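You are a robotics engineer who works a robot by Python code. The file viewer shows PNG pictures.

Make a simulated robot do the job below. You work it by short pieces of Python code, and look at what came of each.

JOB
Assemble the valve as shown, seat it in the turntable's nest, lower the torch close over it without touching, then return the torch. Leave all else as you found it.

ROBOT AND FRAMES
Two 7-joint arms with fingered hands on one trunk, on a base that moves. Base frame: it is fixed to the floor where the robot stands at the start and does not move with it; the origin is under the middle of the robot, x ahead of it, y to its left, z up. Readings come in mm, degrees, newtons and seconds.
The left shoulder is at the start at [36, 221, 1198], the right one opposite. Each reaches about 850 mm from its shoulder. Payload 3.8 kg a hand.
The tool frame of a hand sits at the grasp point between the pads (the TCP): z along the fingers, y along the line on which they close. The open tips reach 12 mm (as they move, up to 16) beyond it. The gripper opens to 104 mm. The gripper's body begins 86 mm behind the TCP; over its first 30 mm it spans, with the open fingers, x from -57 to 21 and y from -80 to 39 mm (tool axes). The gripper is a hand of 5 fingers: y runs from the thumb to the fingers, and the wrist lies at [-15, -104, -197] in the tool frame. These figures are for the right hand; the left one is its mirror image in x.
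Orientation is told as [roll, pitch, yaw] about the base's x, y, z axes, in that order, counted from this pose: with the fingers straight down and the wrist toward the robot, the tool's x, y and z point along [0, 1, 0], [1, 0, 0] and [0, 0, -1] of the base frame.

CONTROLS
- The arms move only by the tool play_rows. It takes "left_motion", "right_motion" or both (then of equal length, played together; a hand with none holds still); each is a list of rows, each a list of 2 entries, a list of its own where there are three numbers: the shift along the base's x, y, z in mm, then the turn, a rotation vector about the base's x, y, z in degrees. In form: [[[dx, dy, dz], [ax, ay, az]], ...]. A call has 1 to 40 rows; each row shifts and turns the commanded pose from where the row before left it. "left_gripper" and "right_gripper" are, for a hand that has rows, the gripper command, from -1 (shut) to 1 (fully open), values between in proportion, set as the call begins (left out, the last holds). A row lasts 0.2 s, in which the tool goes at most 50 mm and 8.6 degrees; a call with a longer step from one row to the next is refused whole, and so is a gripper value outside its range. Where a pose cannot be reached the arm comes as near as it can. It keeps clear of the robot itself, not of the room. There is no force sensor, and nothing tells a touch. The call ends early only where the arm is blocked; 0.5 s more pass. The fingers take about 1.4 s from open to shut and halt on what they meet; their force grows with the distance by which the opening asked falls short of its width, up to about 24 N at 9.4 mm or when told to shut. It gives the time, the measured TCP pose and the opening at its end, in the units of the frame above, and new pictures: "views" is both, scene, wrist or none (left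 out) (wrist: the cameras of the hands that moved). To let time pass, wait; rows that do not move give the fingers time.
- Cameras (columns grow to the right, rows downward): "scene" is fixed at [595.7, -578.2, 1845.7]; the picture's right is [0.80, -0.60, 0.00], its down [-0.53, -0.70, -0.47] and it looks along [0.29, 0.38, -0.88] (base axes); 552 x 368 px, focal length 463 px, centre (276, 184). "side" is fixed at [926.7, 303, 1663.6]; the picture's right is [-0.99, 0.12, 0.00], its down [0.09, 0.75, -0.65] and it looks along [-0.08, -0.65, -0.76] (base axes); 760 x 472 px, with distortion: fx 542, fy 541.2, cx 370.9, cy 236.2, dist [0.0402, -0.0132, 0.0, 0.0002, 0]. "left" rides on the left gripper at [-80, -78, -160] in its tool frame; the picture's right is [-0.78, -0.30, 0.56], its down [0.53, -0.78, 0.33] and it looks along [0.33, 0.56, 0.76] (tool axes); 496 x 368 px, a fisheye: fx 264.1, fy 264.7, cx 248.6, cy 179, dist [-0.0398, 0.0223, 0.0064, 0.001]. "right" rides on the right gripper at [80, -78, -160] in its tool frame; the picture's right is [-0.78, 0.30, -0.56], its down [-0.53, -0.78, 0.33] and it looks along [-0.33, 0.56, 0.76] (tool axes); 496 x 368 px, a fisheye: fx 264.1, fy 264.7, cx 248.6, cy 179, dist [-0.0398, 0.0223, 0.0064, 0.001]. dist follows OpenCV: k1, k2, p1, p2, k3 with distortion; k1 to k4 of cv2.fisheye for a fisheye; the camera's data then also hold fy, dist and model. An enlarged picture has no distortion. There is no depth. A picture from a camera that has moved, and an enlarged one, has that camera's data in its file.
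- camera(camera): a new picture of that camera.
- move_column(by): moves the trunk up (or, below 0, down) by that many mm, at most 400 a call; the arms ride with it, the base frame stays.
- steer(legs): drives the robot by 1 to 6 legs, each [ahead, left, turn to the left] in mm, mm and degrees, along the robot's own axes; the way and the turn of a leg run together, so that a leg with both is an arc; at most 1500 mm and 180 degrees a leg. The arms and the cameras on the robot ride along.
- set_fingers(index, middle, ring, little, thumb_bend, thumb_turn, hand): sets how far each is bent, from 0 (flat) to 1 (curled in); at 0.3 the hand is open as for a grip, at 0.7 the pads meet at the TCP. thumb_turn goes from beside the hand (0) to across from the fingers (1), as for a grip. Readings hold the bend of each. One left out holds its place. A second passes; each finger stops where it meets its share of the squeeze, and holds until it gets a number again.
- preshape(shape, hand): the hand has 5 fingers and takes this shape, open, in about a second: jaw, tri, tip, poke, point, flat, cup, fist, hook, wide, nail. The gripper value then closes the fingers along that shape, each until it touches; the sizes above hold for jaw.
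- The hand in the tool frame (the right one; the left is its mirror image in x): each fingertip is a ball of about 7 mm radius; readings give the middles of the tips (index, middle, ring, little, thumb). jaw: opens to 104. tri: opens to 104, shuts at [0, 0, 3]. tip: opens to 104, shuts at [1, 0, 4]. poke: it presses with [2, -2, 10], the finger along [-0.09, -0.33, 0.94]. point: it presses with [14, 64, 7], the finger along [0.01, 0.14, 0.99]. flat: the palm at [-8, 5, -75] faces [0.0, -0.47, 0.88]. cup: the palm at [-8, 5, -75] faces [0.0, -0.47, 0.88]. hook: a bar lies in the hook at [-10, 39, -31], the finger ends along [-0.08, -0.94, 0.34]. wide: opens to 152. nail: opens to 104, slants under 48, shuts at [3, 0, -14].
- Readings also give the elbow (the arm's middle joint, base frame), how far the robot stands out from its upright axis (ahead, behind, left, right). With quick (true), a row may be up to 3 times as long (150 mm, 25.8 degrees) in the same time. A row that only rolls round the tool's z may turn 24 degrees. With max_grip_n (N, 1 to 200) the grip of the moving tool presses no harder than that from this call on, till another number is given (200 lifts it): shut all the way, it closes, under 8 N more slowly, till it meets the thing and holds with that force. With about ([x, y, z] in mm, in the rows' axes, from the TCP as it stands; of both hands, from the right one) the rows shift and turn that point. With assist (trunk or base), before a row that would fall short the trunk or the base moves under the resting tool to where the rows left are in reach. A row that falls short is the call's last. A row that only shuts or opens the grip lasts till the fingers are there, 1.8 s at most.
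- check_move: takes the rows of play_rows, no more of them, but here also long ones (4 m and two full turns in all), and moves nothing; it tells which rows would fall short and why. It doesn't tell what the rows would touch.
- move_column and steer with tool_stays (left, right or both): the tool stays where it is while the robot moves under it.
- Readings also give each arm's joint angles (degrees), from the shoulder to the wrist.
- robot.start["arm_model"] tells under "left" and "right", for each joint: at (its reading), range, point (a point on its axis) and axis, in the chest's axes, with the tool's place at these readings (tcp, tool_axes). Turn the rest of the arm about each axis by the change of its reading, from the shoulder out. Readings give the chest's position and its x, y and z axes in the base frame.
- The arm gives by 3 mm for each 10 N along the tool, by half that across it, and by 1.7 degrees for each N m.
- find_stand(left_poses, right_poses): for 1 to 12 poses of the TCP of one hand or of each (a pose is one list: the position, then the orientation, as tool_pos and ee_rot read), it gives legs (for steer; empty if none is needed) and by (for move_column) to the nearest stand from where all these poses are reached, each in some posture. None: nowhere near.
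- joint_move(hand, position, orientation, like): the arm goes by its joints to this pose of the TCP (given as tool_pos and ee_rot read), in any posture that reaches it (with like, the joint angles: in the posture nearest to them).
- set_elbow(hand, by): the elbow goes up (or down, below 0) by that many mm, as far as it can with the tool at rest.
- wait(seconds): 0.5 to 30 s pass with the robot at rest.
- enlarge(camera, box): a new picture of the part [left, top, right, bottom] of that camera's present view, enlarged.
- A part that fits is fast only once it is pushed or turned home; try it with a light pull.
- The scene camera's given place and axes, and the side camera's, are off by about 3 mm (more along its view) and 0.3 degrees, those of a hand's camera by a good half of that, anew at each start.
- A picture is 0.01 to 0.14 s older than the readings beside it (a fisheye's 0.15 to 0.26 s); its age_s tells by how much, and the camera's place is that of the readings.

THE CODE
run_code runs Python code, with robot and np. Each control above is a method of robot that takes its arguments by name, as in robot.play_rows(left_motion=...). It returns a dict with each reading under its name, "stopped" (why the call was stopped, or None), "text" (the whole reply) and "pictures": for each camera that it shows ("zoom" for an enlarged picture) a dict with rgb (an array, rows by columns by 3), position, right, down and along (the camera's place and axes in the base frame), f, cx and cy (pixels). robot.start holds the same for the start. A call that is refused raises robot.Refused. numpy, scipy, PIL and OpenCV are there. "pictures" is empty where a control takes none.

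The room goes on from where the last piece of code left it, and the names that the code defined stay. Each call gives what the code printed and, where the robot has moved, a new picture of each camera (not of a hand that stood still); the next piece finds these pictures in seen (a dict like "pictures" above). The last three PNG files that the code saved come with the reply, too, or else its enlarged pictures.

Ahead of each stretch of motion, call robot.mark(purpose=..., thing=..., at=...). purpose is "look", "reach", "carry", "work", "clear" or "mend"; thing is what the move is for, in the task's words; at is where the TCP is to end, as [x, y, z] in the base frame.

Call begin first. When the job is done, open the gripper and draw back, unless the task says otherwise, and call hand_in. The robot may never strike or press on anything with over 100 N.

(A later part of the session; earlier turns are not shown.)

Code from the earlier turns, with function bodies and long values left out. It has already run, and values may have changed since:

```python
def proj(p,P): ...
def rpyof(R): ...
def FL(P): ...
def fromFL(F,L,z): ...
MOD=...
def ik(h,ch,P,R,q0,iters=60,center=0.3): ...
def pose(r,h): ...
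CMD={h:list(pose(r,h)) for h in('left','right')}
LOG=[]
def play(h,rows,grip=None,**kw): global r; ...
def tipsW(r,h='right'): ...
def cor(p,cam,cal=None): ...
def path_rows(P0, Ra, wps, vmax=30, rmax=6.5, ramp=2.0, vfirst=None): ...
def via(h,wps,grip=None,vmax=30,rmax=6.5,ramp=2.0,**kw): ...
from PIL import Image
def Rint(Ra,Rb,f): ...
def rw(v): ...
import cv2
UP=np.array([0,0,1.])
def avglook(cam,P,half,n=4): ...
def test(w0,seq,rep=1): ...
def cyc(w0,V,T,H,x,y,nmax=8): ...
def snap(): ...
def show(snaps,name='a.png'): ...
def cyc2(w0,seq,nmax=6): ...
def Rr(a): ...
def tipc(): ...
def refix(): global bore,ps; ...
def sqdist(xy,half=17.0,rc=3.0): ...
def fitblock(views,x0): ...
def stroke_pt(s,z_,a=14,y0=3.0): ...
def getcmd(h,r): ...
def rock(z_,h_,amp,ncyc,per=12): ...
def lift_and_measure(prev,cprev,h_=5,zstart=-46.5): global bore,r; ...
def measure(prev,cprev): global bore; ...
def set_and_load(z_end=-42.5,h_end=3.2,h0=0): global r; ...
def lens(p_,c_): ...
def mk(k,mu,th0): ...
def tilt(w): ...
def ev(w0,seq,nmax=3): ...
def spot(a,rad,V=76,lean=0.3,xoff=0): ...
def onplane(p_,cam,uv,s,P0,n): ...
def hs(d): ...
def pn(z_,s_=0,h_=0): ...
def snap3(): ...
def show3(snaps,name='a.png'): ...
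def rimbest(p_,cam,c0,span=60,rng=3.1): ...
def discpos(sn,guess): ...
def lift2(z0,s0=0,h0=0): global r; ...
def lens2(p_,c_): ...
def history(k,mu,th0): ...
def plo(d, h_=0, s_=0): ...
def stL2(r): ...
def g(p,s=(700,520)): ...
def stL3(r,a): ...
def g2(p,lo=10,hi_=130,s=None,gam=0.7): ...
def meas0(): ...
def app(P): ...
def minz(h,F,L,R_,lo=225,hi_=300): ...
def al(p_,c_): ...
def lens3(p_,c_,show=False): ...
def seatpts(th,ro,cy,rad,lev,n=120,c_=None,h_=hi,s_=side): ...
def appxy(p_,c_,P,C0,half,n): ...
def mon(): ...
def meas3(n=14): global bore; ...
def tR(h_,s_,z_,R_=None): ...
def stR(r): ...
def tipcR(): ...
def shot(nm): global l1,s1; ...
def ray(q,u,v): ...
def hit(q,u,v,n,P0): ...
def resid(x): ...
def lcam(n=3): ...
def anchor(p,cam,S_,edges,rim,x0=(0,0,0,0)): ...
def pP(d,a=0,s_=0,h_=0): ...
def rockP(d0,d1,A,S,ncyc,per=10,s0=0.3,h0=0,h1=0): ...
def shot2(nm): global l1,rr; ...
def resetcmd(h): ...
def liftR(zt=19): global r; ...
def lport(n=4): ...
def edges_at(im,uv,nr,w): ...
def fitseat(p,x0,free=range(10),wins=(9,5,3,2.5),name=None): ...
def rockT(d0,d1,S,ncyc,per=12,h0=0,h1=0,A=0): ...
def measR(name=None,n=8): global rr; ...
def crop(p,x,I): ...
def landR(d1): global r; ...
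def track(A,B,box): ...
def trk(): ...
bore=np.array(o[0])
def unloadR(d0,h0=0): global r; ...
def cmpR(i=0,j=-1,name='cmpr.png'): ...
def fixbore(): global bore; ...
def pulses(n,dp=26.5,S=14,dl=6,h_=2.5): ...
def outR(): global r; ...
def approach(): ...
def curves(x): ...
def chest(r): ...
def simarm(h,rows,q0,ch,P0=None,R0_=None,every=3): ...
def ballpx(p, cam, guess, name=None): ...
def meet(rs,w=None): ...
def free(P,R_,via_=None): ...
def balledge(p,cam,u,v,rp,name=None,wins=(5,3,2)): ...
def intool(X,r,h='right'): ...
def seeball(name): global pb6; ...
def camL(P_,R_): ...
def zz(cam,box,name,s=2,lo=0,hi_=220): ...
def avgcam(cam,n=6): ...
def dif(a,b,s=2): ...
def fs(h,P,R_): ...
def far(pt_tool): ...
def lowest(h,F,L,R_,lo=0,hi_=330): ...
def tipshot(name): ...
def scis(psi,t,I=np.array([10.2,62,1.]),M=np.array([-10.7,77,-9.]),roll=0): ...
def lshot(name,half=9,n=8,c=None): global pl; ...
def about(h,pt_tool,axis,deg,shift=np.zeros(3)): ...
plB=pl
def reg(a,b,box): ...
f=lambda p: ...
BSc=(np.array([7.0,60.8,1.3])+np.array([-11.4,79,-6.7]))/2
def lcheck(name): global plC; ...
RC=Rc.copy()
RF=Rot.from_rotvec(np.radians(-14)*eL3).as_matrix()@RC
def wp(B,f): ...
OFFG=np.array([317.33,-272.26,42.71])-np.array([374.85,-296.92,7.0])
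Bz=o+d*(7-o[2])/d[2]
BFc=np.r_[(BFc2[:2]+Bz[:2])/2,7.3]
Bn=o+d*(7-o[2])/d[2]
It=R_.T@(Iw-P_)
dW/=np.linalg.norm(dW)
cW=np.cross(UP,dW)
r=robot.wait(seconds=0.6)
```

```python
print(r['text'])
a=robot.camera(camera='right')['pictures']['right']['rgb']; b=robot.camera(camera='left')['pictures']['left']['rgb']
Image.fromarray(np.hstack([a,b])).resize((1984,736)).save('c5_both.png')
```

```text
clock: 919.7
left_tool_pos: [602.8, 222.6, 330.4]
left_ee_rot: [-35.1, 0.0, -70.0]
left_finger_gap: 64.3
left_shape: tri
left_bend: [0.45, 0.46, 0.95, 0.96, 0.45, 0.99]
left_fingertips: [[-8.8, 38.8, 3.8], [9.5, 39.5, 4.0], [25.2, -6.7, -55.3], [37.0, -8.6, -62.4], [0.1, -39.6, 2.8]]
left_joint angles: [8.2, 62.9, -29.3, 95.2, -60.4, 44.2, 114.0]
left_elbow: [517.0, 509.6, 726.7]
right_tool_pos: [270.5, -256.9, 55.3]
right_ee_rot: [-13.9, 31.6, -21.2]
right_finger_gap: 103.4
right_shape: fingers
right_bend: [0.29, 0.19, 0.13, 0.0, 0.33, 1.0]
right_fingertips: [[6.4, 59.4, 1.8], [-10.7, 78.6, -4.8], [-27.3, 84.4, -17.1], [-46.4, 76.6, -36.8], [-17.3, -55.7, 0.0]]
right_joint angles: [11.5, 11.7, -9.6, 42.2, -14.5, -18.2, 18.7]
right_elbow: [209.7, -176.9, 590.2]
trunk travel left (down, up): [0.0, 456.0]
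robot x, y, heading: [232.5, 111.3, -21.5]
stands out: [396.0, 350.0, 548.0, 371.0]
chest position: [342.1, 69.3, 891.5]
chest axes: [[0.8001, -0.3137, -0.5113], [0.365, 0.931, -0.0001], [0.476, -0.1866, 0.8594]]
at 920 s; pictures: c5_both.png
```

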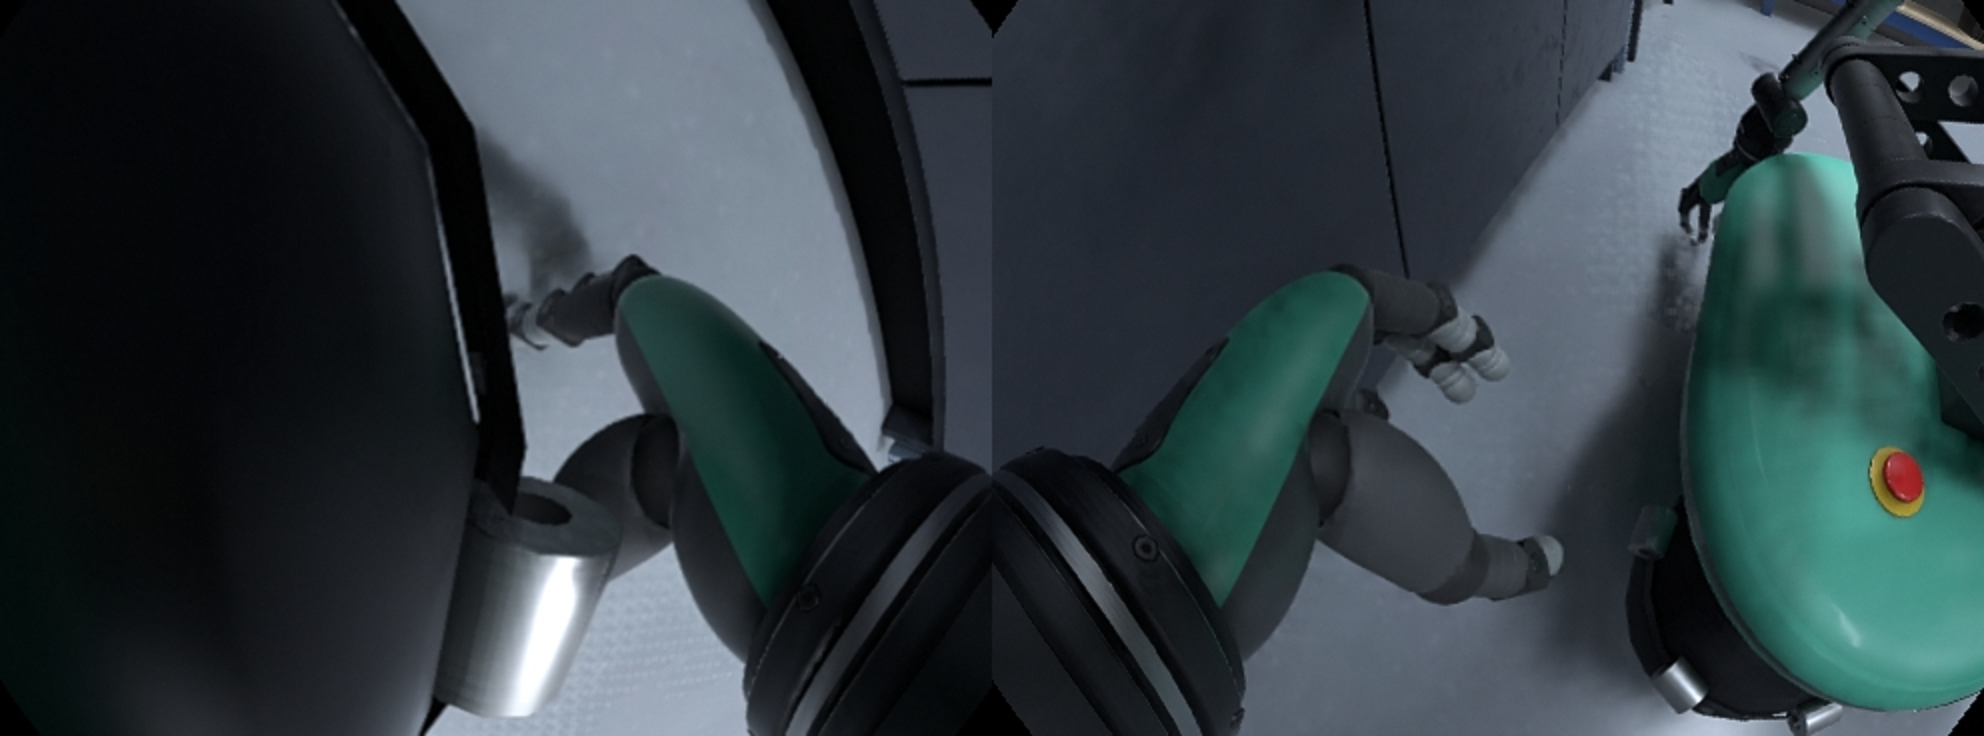

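```python
for h,c,p in LOG[-22:]: print(h,np.round(c,1),np.round(p,1),np.round(FL(p),1))
print(Bz,Bn,BFc,BSc,OFFG); print('It',It,'dW',dW,'cW',cW)
print(MOD['right']['rng'])
ch=chest(r)
q,err,mg,pts=ik('right',ch,*pose(r,'right'),r['right_joint angles'],iters=12,center=0)
print(np.round([FL(p) for p in pts]),err)
print('bore',FL(bore)); print(np.round(RC,3))
```

```text
right [ 481.5 -134.8  286. ] [ 482.2 -134.9  282.6] [497.7  55.2 282.6]
right [ 370.6 -284.2  470. ] [ 371.7 -283.5  468.8] [ 450.7 -123.9  468.8]
right [ 660.5 -239.   870.6] [ 662.2 -238.7  872.1] [703.4  26.3 872.1]
right [ 357.2 -424.4  830. ] [ 360.5 -426.5  831.7] [ 493.8 -260.7  831.7]
right [ 283.4 -375.6  377.4] [ 282.2 -375.2  376. ] [ 402.  -242.4  376. ]
right [ 320.6 -300.4   89.1] [ 320.  -300.2   90.9] [ 409.  -158.8   90.9]
right [ 319.4 -274.9   46.4] [ 319.3 -274.5   45.3] [ 398.8 -135.2   45.3]
right [ 319.4 -274.9   45.9] [ 318.8 -274.2   45.3] [ 398.2 -135.1   45.3]
right [ 318.2 -273.3   44.3] [ 318.1 -273.1   43.4] [ 397.1 -134.3   43.4]
right [ 318.2 -273.3   45.1] [ 315.9 -272.6   43.8] [ 394.9 -134.7   43.8]
right [ 317.3 -272.3   42.7] [ 317.  -272.2   42.5] [ 395.8 -133.9   42.5]
right [ 317.3 -272.3   54.7] [ 315.9 -270.4   54.4] [ 394.1 -132.6   54.4]
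right [ 595.1 -213.7  885.4] [ 596.6 -212.1  885.6] [632.6  26.4 885.6]
right [ 317.6 -278.5  633.8] [ 317.1 -278.9  635.3] [ 398.4 -140.1  635.3]
right [ 293.7 -248.9   43.8] [ 292.5 -246.3   42.7] [ 363.4 -119.    42.7]
right [ 294.7 -249.2   43.3] [ 293.8 -247.    42.3] [ 364.9 -119.2   42.3]
right [ 276.4 -267.9   88. ] [ 276.4 -268.3   87.7] [ 356.7 -145.5   87.7]
right [ 271.4 -255.6   59. ] [ 270.6 -252.3   58.1] [ 345.3 -132.8   58.1]
right [ 270.7 -257.9   44. ] [ 270.3 -255.    43. ] [ 346.  -135.4   43. ]
right [ 271.2 -257.6   43.6] [ 270.4 -255.    42.8] [ 346.1 -135.4   42.8]
right [ 271.2 -257.6   43.8] [ 271.1 -255.6   43.3] [ 347.  -135.7   43.3]
right [ 271.2 -257.6   55.8] [ 270.4 -256.8   55.4] [ 346.8 -137.    55.4]
[ 328.81 -280.32    7.  ] [ 329.69 -279.32    7.  ] [ 328.95 -280.24    7.3 ] [-2.2 69.9 -2.7] [-57.52  24.66  35.71]
It [ 6.16 62.55  1.52] dW [ 0.59 -0.81  0.  ] cW [ 0.81  0.59 -0.  ]
[[ -66.  170.]
 [ -23.  147.]
 [-147.  147.]
 [   2.  144.]
 [-164.  164.]
 [-115.  115.]
 [-172.  172.]]
[[ 327.   41.  871.]
 [ 328.  -28.  871.]
 [ 300.  -46.  790.]
 [ 264.  -83.  590.]
 [ 276.  -95.  483.]
 [ 360. -104.  276.]
 [ 366. -115.  223.]] 3.87716752520278e-13
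bore [699.46  23.86 845.34]
[[ 0.23  0.8  -0.56]
 [ 0.95 -0.31 -0.04]
 [-0.2  -0.52 -0.83]]
at 920 s; pictures: none, as the robot has not moved
```

```python
print(robot.start['stands out'], robot.start['trunk travel left (down, up)'] if 'trunk travel left (down, up)' in robot.start else None)
print(robot.start['text'][:1500])
print('robot FL',FL([232.5,111.3,0]),'work',FL([352.2,45.2,0]))
print('RF',rpyof(RF))
ch=chest(r); q0=r['right_joint angles']
# candidate: ball ends at robot-relative (385,-150,480), from the present stand
rb=FL([232.5,111.3,0])
for Rend,nm in((RC,'RC'),(RF,'RF')):
    B0=pose(r,'right')[0]+RC@BSc
    wps=[]
    for B,f in [(B0+UP*120,0.0),(fromFL(rb[0]+300,rb[1]-270,330),0.4),(fromFL(rb[0]+385,rb[1]-150,480),1.0)]:
        R_=Rint(RC,Rend,f); wps.append((B-R_@BSc,R_))
    rows=path_rows(CMD['right'][0],CMD['right'][1],wps,25,5,3)
    print(nm,len(rows)); simarm('right',rows,q0,ch,every=4)
    print(robot.check_move(right_motion=rows)['text'].split('\n')[0])
```

```text
[602.0, 368.0, 340.0, 498.0] [-273.0, 184.0]
clock: 0.0
left_tool_pos: [525.0, 23.1, 947.1]
left_ee_rot: [0.0, -0.1, -0.1]
left_finger_gap: 103.7
left_shape: jaw
left_bend: [0.3, 0.3, 0.3, 0.3, 0.3, 0.97]
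left_fingertips: [[-5.7, 58.3, 2.8], [10.6, 58.1, 4.5], [27.9, 59.9, -0.2], [42.8, 56.9, -19.7], [0.5, -59.1, 2.0]]
left_joint angles: [40.0, 6.2, -36.4, 103.8, 3.8, -98.3, 37.3]
left_elbow: [223.6, 233.8, 973.1]
right_tool_pos: [407.0, -434.7, 974.9]
right_ee_rot: [0.0, 0.0, -0.1]
right_finger_gap: 103.7
right_shape: jaw
right_bend: [0.3, 0.3, 0.3, 0.3, 0.3, 0.97]
right_fingertips: [[5.7, 57.9, 3.2], [-11.1, 59.0, 3.8], [-28.1, 59.1, 0.2], [-43.2, 57.0, -18.8], [-0.2, -59.3, 1.9]]
right_joint angles: [-4.0, 146.4, -34.0, 122.2, 57.3, 5.8, 76.6]
right_elbow: [97.4, -395.1, 1421.5]
trunk travel left (down, up): [-273.0, 184.0]
robot x, y, heading: [2.2, -1.2, -0.4]
stands out: [602.0, 368.0, 340.0, 498.0]
chest position: [-5.1, 0.3, 1200.8]
chest axes: [[0.9959, 0.0, -0.0901], [0.0, 1.0, 0.0001], [0.0901, -0.0001, 0.9959]]
robot FL [174.01 190.17   0.  ] work [309.74 173.63   0.  ]
RF [-14.14  17.5  -21.1 ]
RC 25
0 [ 348. -138.   60.] elbow [256. -87. 593.] wrist [ 360. -104.  281.] err 0.0 marg 35 [ 10.  12. -10.  45. -13. -19.  18.]
4 [ 347. -137.  142.] elbow [ 179. -126.  638.] wrist [ 359. -104.  363.] err 0.0 marg 43 [ -8.  20. -10.  80.  -6. -36.  17.]
8 [ 357. -129.  236.] elbow [ 139. -154.  685.] wrist [369. -96. 457.] err 0.0 marg 38 [-21.  26.  -6. 106.  -3. -49.  18.]
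12 [394. -97. 325.] elbow [ 132. -162.  699.] wrist [407. -64. 546.] err 0.0 marg 18 [-25.  27.  -4. 126.  -1. -66.  18.]
16 [432. -57. 404.] elbow [ 148. -157.  679.] wrist [444. -24. 625.] err 0.0 marg 5 [-19.  27.  -7. 139.  -2. -85.  17.]
20 [471.  -1. 474.] elbow [ 203. -125.  624.] wrist [485.  32. 687.] err 10.3 marg 0 [  -2.   21.  -19.  144.   -7. -107.   17.]
24 [498.  41. 514.] elbow [231. -31. 594.] wrist [510.  74. 734.] err 11.4 marg 0 [   6.    3.  -25.  144.  -23. -115.    4.]
right hand would fall short: row 20, 21 (row 20: joint 4 at its end (1 is at the shoulder); short by 23.0 mm and 0.0 degrees; the last pose is in reach with the trunk moved by 50.0 mm; with assist the robot looks for a place from which the rows are in reach)
RF 24
0 [ 348. -138.   60.] elbow [256. -87. 593.] wrist [ 360. -104.  281.] err 0.0 marg 35 [ 10.  12. -10.  45. -13. -19.  18.]
4 [ 347. -137.  144.] elbow [ 178. -126.  639.] wrist [ 359. -104.  365.] err 0.0 marg 43 [ -8.  20. -10.  80.  -6. -36.  17.]
8 [ 358. -127.  239.] elbow [ 133. -152.  690.] wrist [363. -94. 461.] err 0.0 marg 37 [-23.  25.  -5. 107.  -4. -47.  19.]
12 [396. -93. 329.] elbow [ 118. -155.  709.] wrist [391. -60. 551.] err 0.0 marg 16 [-28.  26.  -4. 128.  -6. -61.  19.]
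16 [434. -49. 407.] elbow [ 120. -145.  700.] wrist [414. -16. 627.] err 0.0 marg 2 [-26.  24.  -8. 142. -11. -74.  20.]
20 [475.  13. 475.] elbow [ 149. -107.  652.] wrist [439.  49. 661.] err 44.1 marg 0 [-14.  18. -22. 144. -23. -91.  18.]
23 [491.  41. 498.] elbow [168. -77. 630.] wrist [452.  81. 684.] err 41.5 marg 0 [ -8.  12. -29. 144. -29. -96.  15.]
right hand would fall short: row 18, 19, 20, 21, 22, 23 (row 18: joint 4 at its end (1 is at the shoulder); short by 13.0 mm and 1.0 degrees; the last pose is in reach with the trunk moved by 50.0 mm; with assist the robot looks for a place from which the rows are in reach)
at 920 s; pictures: scene, side
```

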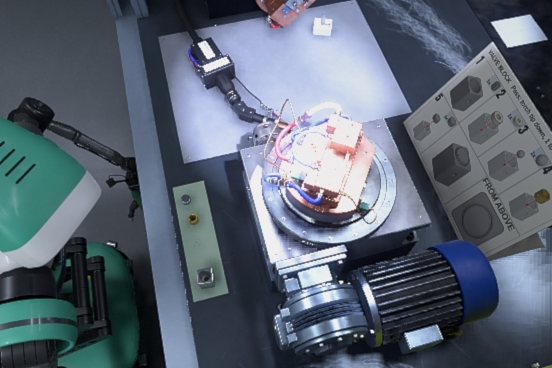

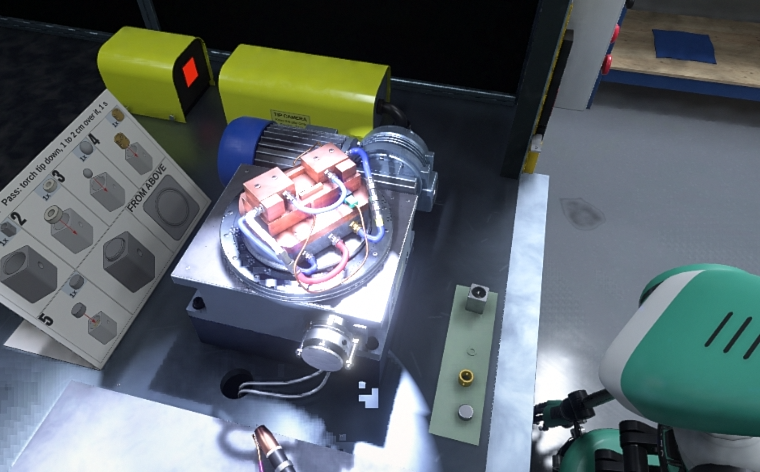

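```python
hov=np.array([277.,-265,88])
robot.mark(purpose='mend',thing='steel ball on the floor',at=hov.tolist())
r=via('right',[(CMD['right'][0]+UP*15,None),(hov,RC)],vmax=15,max_grip_n=24)
r=robot.steer(legs=[[-25,-3,0]],tool_stays='right')
print(r['stopped'],r['robot x, y, heading'],r['right_tool_pos'],r['right_ee_rot'],r['left_tool_pos'],r['left_ee_rot'])
r=robot.preshape(shape='wide',hand='right')
r=robot.set_fingers(hand='right',index=0.29,thumb_bend=0.35)
r=robot.wait(seconds=1)
print(r['text'])
resetcmd('left'); resetcmd('right')
p=avglook('right',Bn,30,8); Image.fromarray(g2(p,0,110,2)).save('c5_h1.png')
print(proj(cor(p,'right'),Bn))
```

```text
t 921.0 stop None | cmd [ 277. -265.   88.] [-13.9  31.5 -21. ] | read [ 277.1 -263.1   85.3] [-13.9, 31.6, -21.2] gap 98.5
 tips [[6.4, 59.4, 1.8], [-10.7, 78.6, -4.8], [-27.3, 84.4, -17.1], [-46.4, 76.6, -36.8], [-15.8, -51.6, 1.2]] q [4.1, 15.7, -10.8, 58.4, -8.0, -26.4, 16.0]
None [213.4, 119.2, -21.3] [276.9, -262.9, 87.6] [-13.9, 31.6, -21.2] [579.6, 230.7, 330.9] [-35.1, 0.0, -70.0]
clock: 925.6
left_tool_pos: [579.7, 230.7, 330.7]
left_ee_rot: [-35.1, 0.0, -70.0]
left_finger_gap: 64.3
left_shape: tri
left_bend: [0.45, 0.46, 0.95, 0.96, 0.45, 0.99]
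left_fingertips: [[-8.8, 38.8, 3.8], [9.5, 39.5, 4.0], [25.2, -6.7, -55.3], [37.0, -8.6, -62.4], [0.1, -39.6, 2.8]]
left_joint angles: [8.2, 62.9, -29.3, 95.2, -60.4, 44.2, 114.0]
left_elbow: [494.5, 515.7, 727.7]
right_tool_pos: [276.9, -263.1, 87.5]
right_ee_rot: [-13.9, 31.6, -21.2]
right_finger_gap: 99.3
right_shape: fingers
right_bend: [0.28, 0.16, 0.13, 0.0, 0.33, 1.0]
right_fingertips: [[7.1, 60.4, 1.9], [-11.1, 82.9, -12.9], [-28.3, 82.8, -17.6], [-46.3, 78.0, -37.8], [-16.0, -51.1, 1.1]]
right_joint angles: [7.1, 15.6, -11.6, 57.7, -6.5, -28.6, 14.8]
right_elbow: [159.9, -180.0, 599.9]
trunk travel left (down, up): [-1.0, 456.0]
robot x, y, heading: [213.4, 119.2, -21.3]
stands out: [396.0, 348.0, 548.0, 372.0]
chest position: [317.8, 75.6, 892.5]
chest axes: [[0.8001, -0.3137, -0.5113], [0.3649, 0.931, 0.0], [0.476, -0.1865, 0.8594]]
[[265.09 267.5 ]]
at 926 s; pictures: scene, right, left, side, c5_h1.png
```

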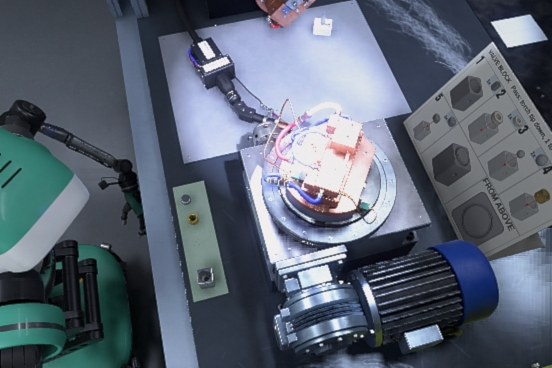

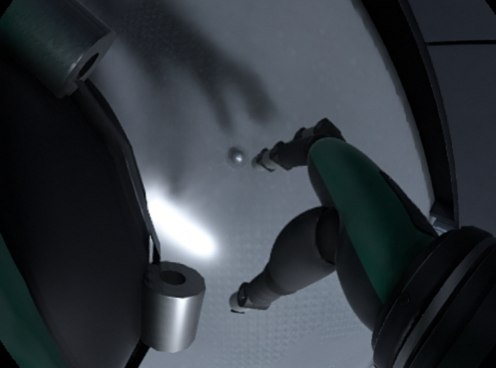

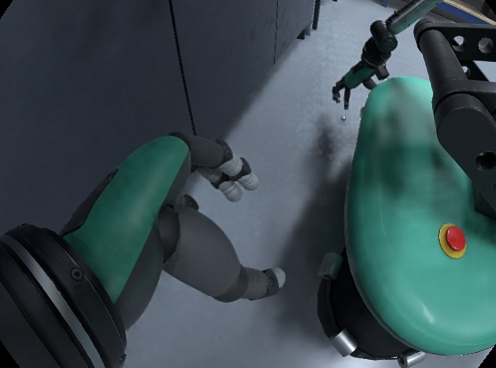

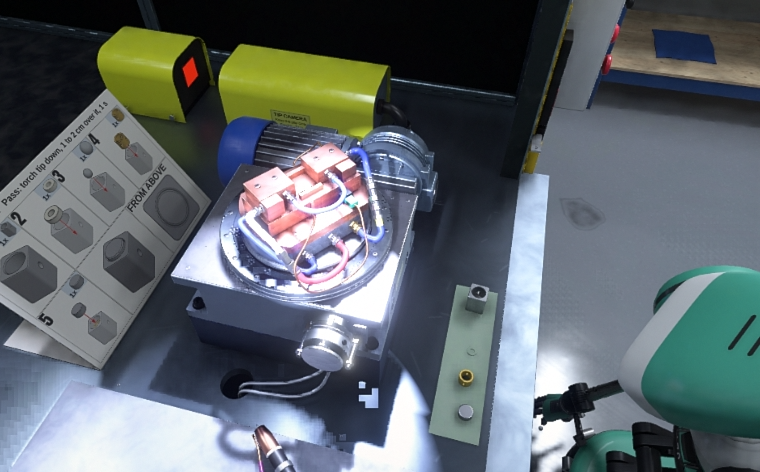

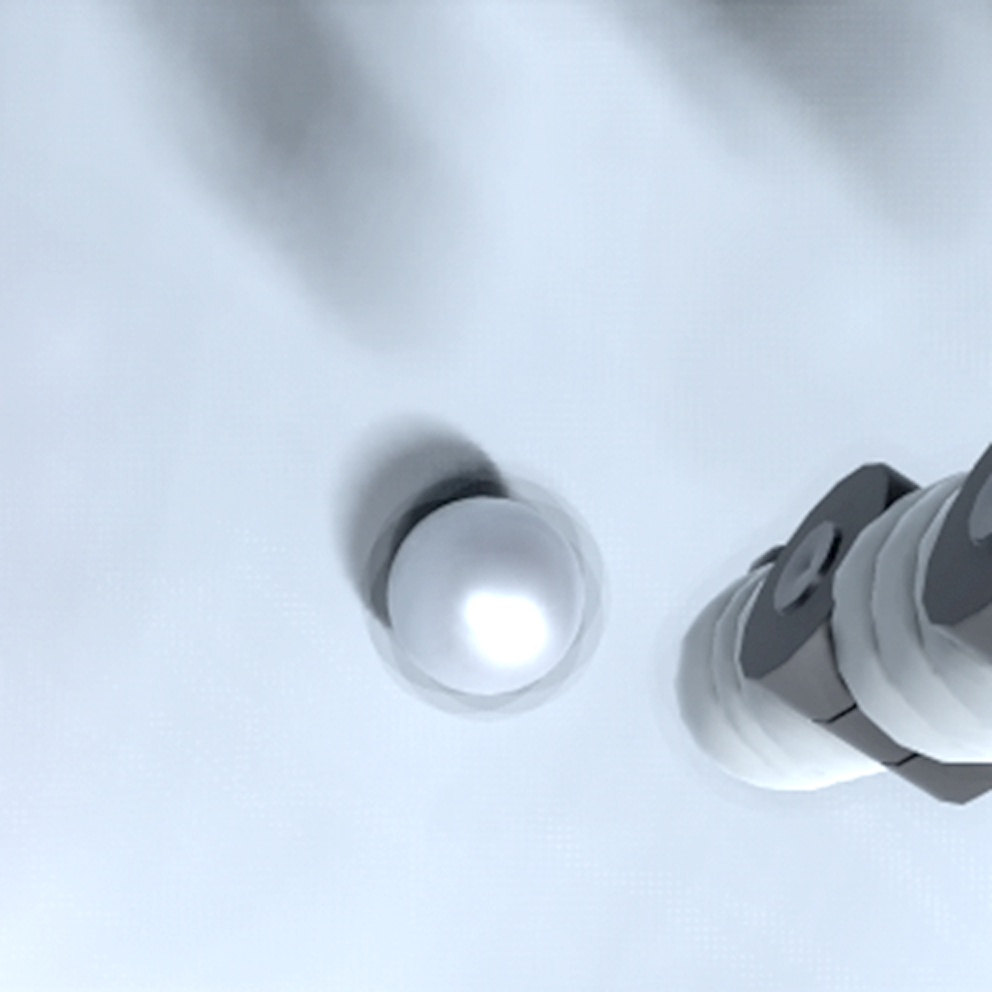

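```python
o,d,rp,D=balledge(p,'right',243,297.5,49,'c5_e1.png')
Bz=o+d*(7-o[2])/d[2]; print('plane',Bz,'size',o+d*D,rp,D)
pL=avglook('left',Bz,12,8); Image.fromarray(g2(pL,10,150,2)).save('c5_l1.png'); print(proj(cor(pL,'left'),Bz), proj(cor(pL,'left'),tipsW(r)[:2]))
print('rel',FL(Bz)-FL([213.4,119.2,0]))
```

```text
plane [ 324.49 -277.77    7.  ] size [ 324.5  -277.11    8.27] 49.31921812841111 264.3400803764357
[[244.33 258.25]] [[279.95 168.8 ]
 [214.41 119.06]]
rel [ 251.48 -326.62    7.  ]
at 926 s; pictures: c5_e1.png, c5_l1.png
```

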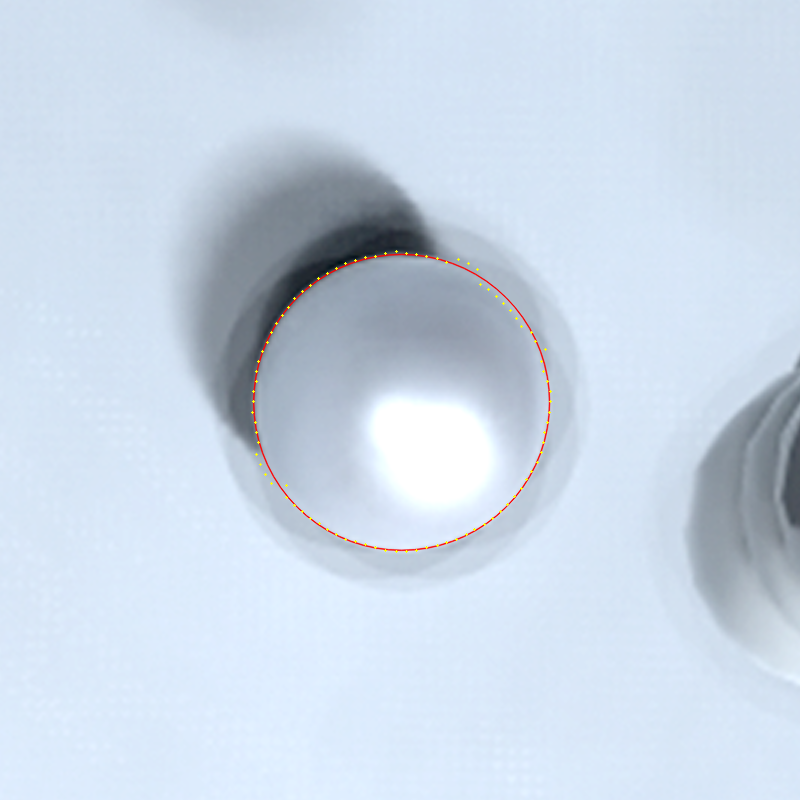

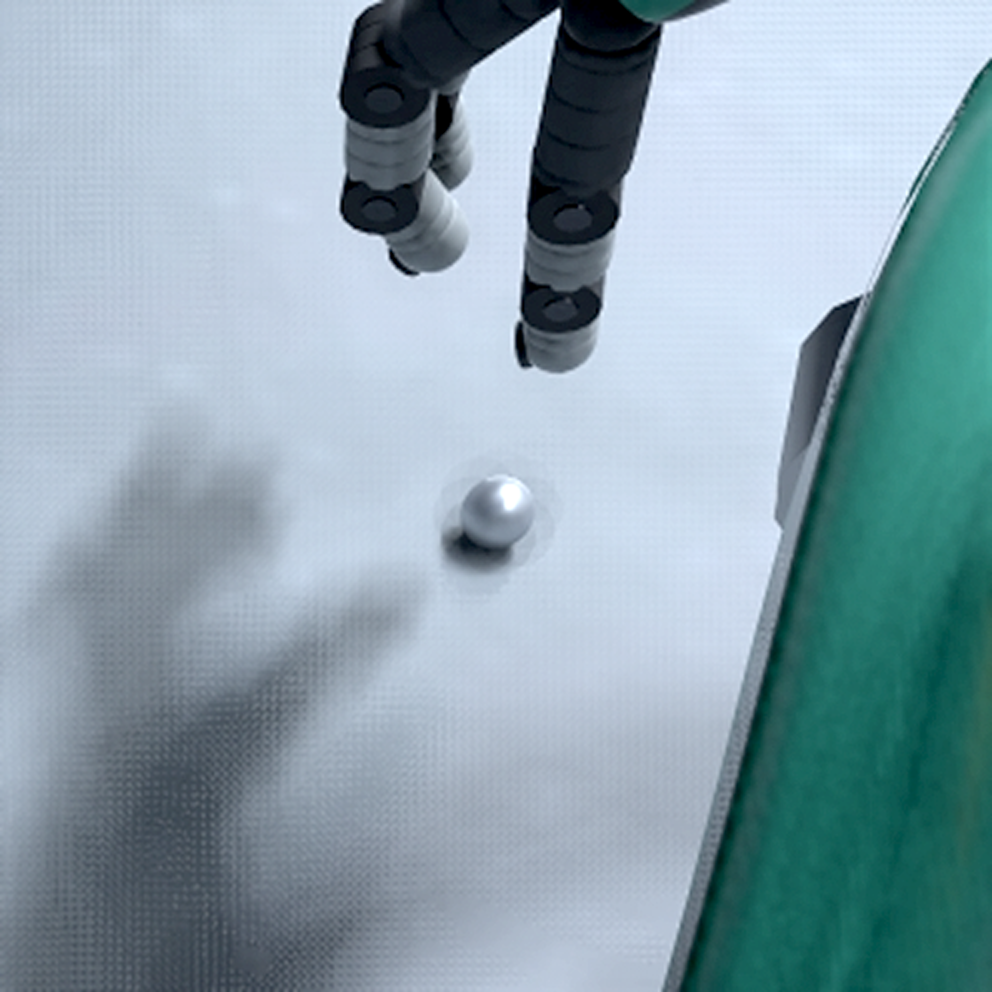

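```python
Bz=np.array([324.5,-277.6,7.]); G=Bz+OFFG
robot.mark(purpose='reach',thing='steel ball on the floor',at=G.round(1).tolist())
CMD['right'][1]=RC.copy()
r=via('right',[(G+UP*16-1.2*dW,RC)],vmax=12)
def fork(B=None):
    B=Bz if B is None else B
    T=tipsW(r); 
    for n_,t in zip(('index','middle','ring'),T): print(n_,np.round(t,1),'ball-tip along',round((B-t)@dW,1),'cross',round((B-t)@cW,1))
    print('TCP-G',np.round(pose(r,'right')[0]-(B+OFFG),2),'along/cross',round((pose(r,'right')[0]-(B+OFFG))@dW,2),round((pose(r,'right')[0]-(B+OFFG))@cW,2))
fork()
p=avglook('right',Bz,24,8); Image.fromarray(g2(p,0,110,2)).save('c5_h2.png'); print(proj(cor(p,'right'),Bz))
BFc=Bz.copy(); lshot('c5_l2.png')
```

```text
t 926.9 stop None | cmd [ 266.27 -251.97   58.71] [-13.9  31.5 -21. ] | read [ 266.3 -249.8   58.8] [-13.8, 31.7, -21.1] gap 99.3
 tips [[7.1, 60.4, 1.9], [-11.1, 82.9, -12.9], [-28.3, 82.8, -17.6], [-46.3, 78.0, -37.8], [-16.0, -51.1, 1.1]] q [12.8, 11.6, -10.5, 43.5, -12.9, -20.7, 17.7]
index [ 314.8 -261.6   24.1] ball-tip along 18.6 cross -1.6
middle [ 336.8 -285.2   28.1] ball-tip along -13.4 cross -5.4
ring [ 335.3 -301.4   35.6] ball-tip along -25.6 cross 5.3
TCP-G [-0.68  3.14 16.09] along/cross -2.94 1.31
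[[263.16 266.78]]
at 927 s; pictures: scene, right, side, c5_h2.png, c5_l2.png
```

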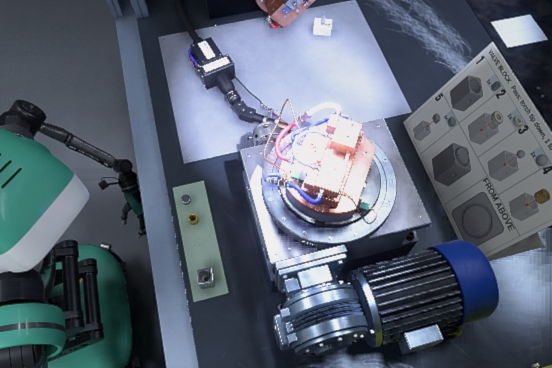

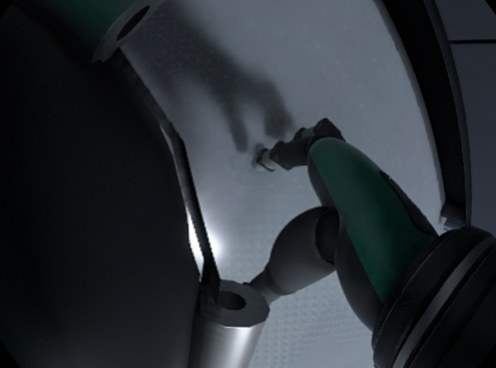

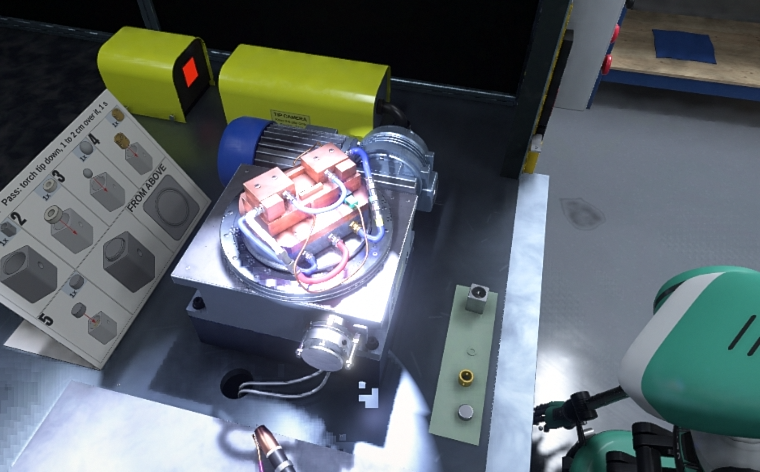

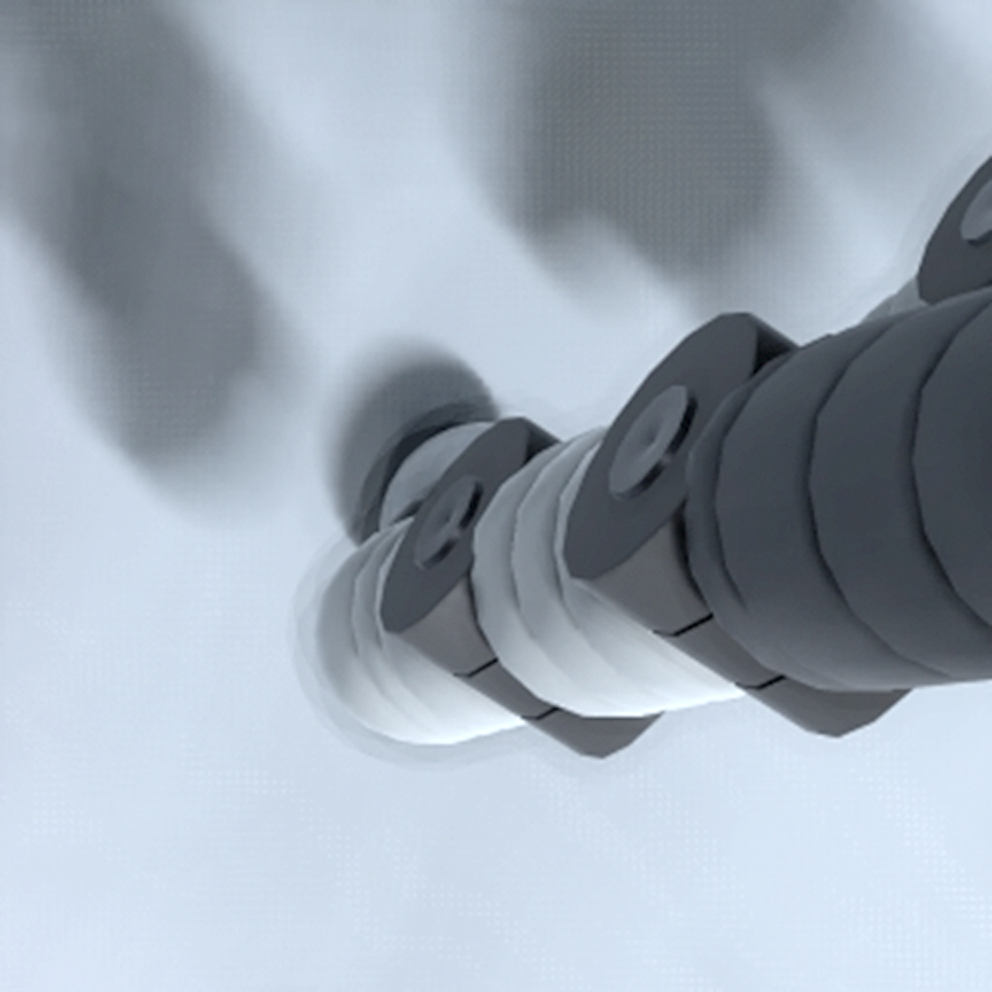

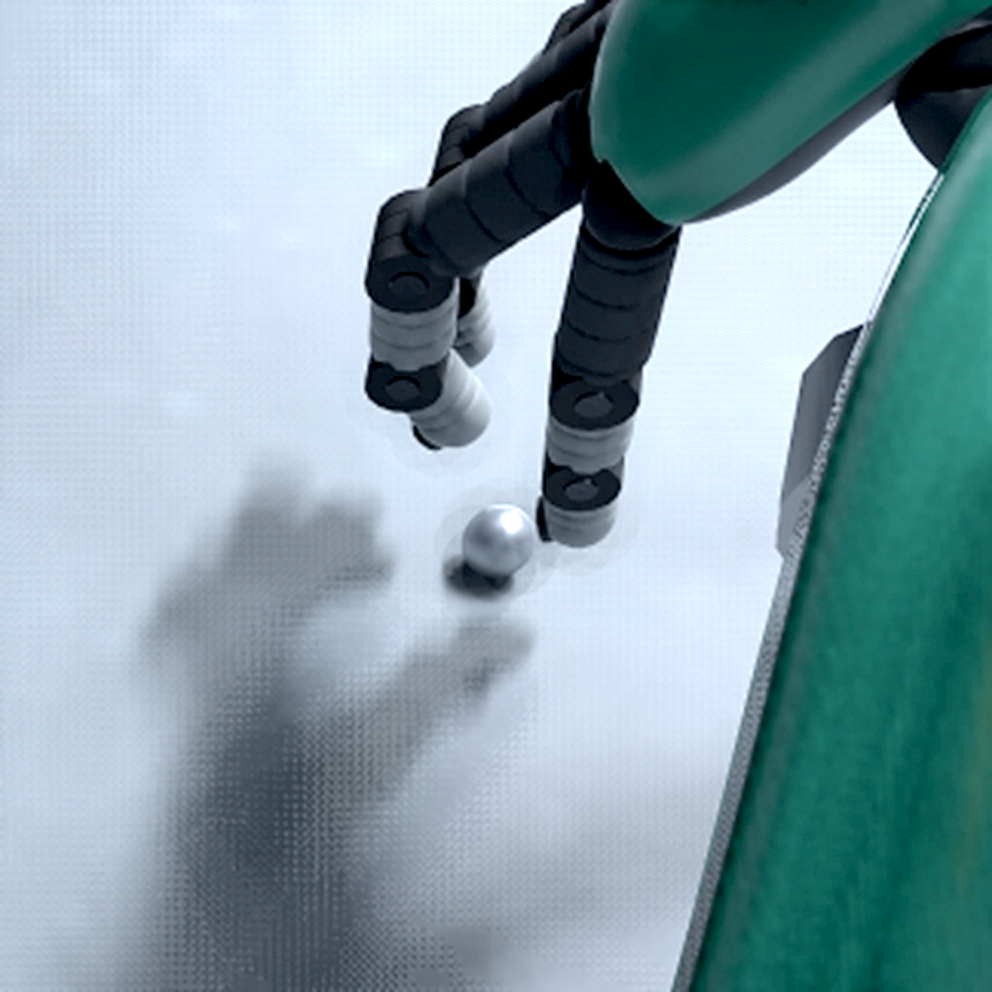

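```python
d_=2.3*dW-1.4*cW
r=play('right',[[(d_*0.6-UP*3).tolist(),[0,0,0]],[(d_*0.3-UP*5).tolist(),[0,0,0]],[(d_*0.1-UP*4).tolist(),[0,0,0]],[(-UP*2.3).tolist(),[0,0,0]],[(-UP*1.0).tolist(),[0,0,0]]])
fork(); lshot('c5_l3.png',half=7,n=10)
p=avglook('right',Bz,24,8); Image.fromarray(g2(p,0,110,2)).save('c5_h3.png')
```

```text
t 928.2 stop None | cmd [ 266.5  -254.65   43.41] [-13.9  31.5 -21. ] | read [ 266.4 -253.9   42.1] [-13.9, 31.6, -21.2] gap 98.9
 tips [[7.1, 60.4, 1.9], [-11.1, 82.9, -12.9], [-28.3, 82.8, -17.6], [-46.3, 78.0, -37.8], [-16.0, -51.1, 1.1]] q [19.2, 9.6, -9.0, 31.1, -17.8, -14.7, 20.1]
index [ 315.  -265.8    7.4] ball-tip along 15.1 cross 0.7
middle [ 336.9 -289.5   11.6] ball-tip along -16.9 cross -3.0
ring [ 335.4 -305.6   19.1] ball-tip along -29.0 cross 7.7
TCP-G [-0.58 -0.96 -0.61] along/cross 0.43 -1.04
at 928 s; pictures: scene, right, side, c5_l3.png, c5_h3.png
```

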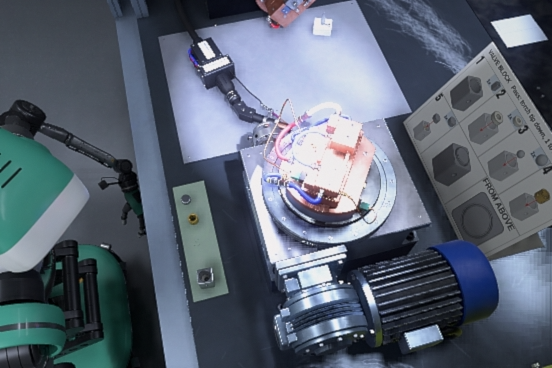

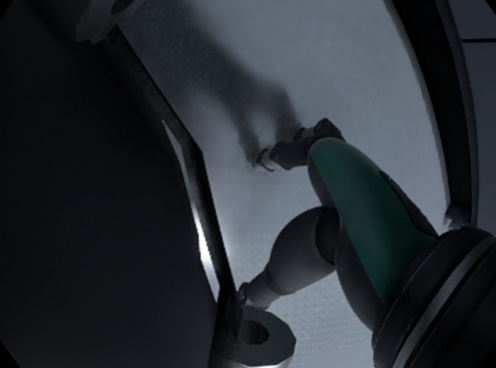

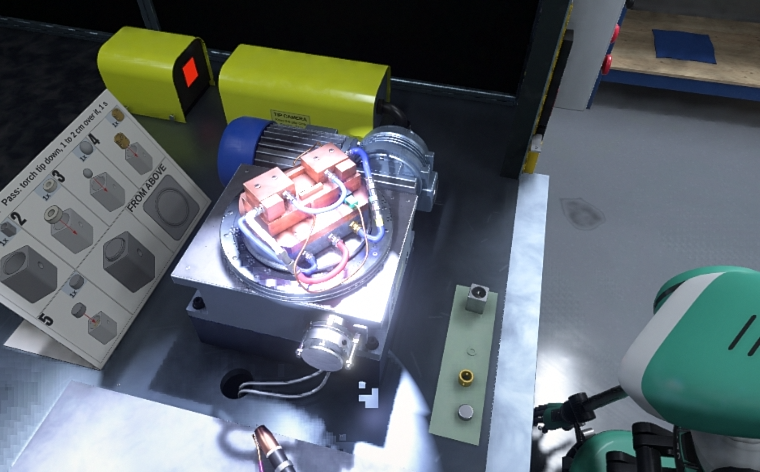

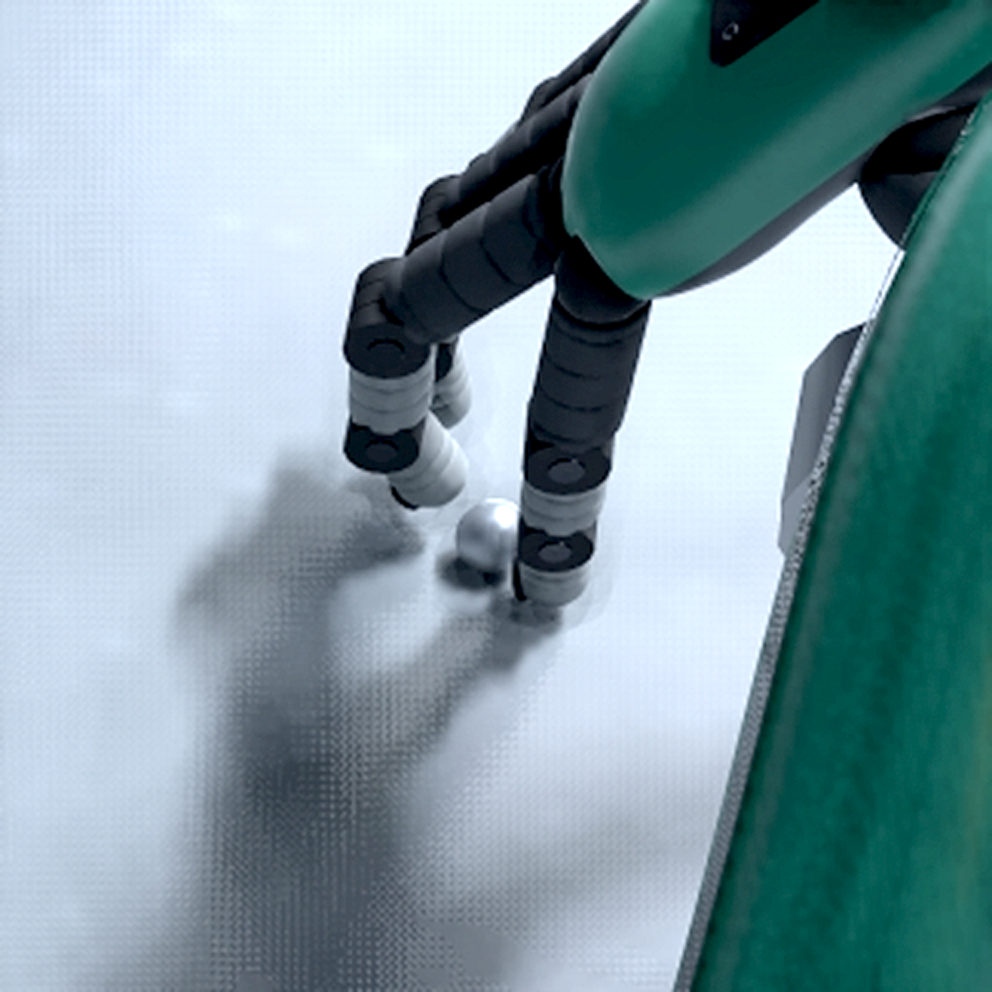

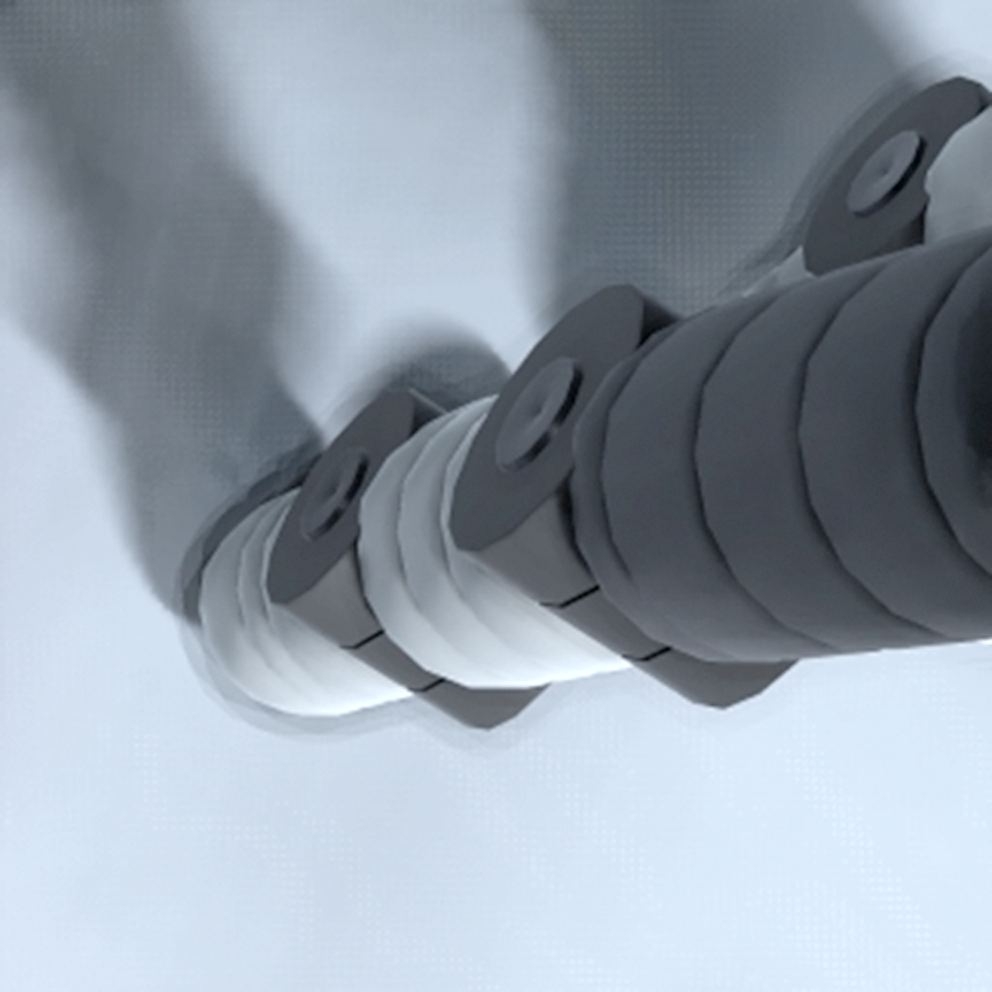

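```python
pl3=avglook('left',Bz+UP*8,9,16)
print(plB['f'],pl3['f'],plB['along'],pl3['along'],plB['position'],pl3['position'])
def crop(p,c,s=7,h=55,lo=10,hi_=130):
    I=g2(p,lo,hi_); M=np.float32([[s,0,-(c[0]-h)*s],[0,s,-(c[1]-h)*s]]); return cv2.warpAffine(I,M,(2*h*s,2*h*s),flags=cv2.INTER_CUBIC)
A=crop(plB,(258,245)); B=crop(pl3,(246,268))
for I in (A,B):
    for k in range(0,770,70): cv2.line(I,(k,0),(k,8),(255,0,0),1); cv2.line(I,(0,k),(8,k),(255,0,0),1)
Image.fromarray(np.hstack([A,B])).save('c5_cmp1.png')
```

```text
1850.3 1850.3 [ 0.04 -0.58 -0.81] [ 0.03 -0.58 -0.81] [624.6 280.7 507.1] [578.5 312.7 507.5]
at 928 s; pictures: c5_cmp1.png
```

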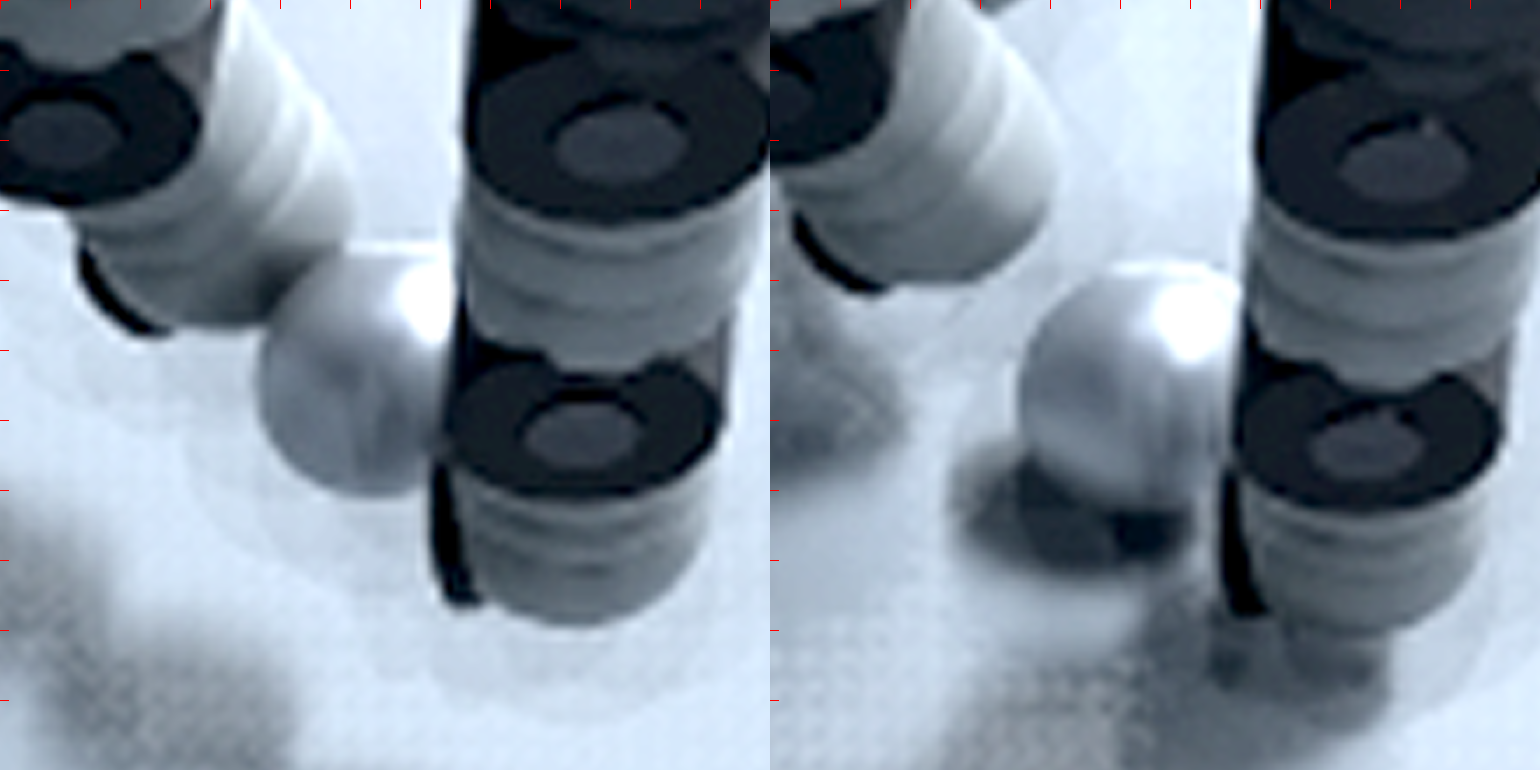

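```python
r=play('right',[[(1.0*cW+0.1*dW+UP*0.2).tolist(),[0,0,0]]])
pl4=avglook('left',Bz+UP*8,9,16)
def show3(pa,ca,pb,cb,name):
    A=crop(pa,ca); B=crop(pb,cb)
    for I in (A,B):
        for k in range(0,770,70): cv2.line(I,(k,0),(k,8),(255,0,0),1); cv2.line(I,(0,k),(8,k),(255,0,0),1)
    Image.fromarray(np.hstack([A,B])).save(name)
show3(pl3,(246,268),pl4,(246,268),'c5_cmp2.png'); fork()
```

```text
t 928.8 stop None | cmd [ 267.37 -254.14   43.61] [-13.9  31.5 -21. ] | read [ 266.5 -254.    41.8] [-13.9, 31.6, -21.2] gap 94.6
 tips [[6.1, 56.5, 2.4], [-11.1, 82.9, -12.9], [-28.3, 82.8, -17.6], [-46.3, 78.0, -37.8], [-16.0, -51.1, 1.1]] q [19.3, 9.6, -9.0, 30.9, -18.0, -14.7, 20.1]
index [ 311.4 -265.7    9. ] ball-tip along 17.3 cross 3.5
middle [ 337.  -289.6   11.3] ball-tip along -17.0 cross -3.0
ring [ 335.5 -305.7   18.8] ball-tip along -29.2 cross 7.7
TCP-G [-0.48 -1.06 -0.91] along/cross 0.57 -1.01
at 929 s; pictures: scene, right, side, c5_cmp2.png
```

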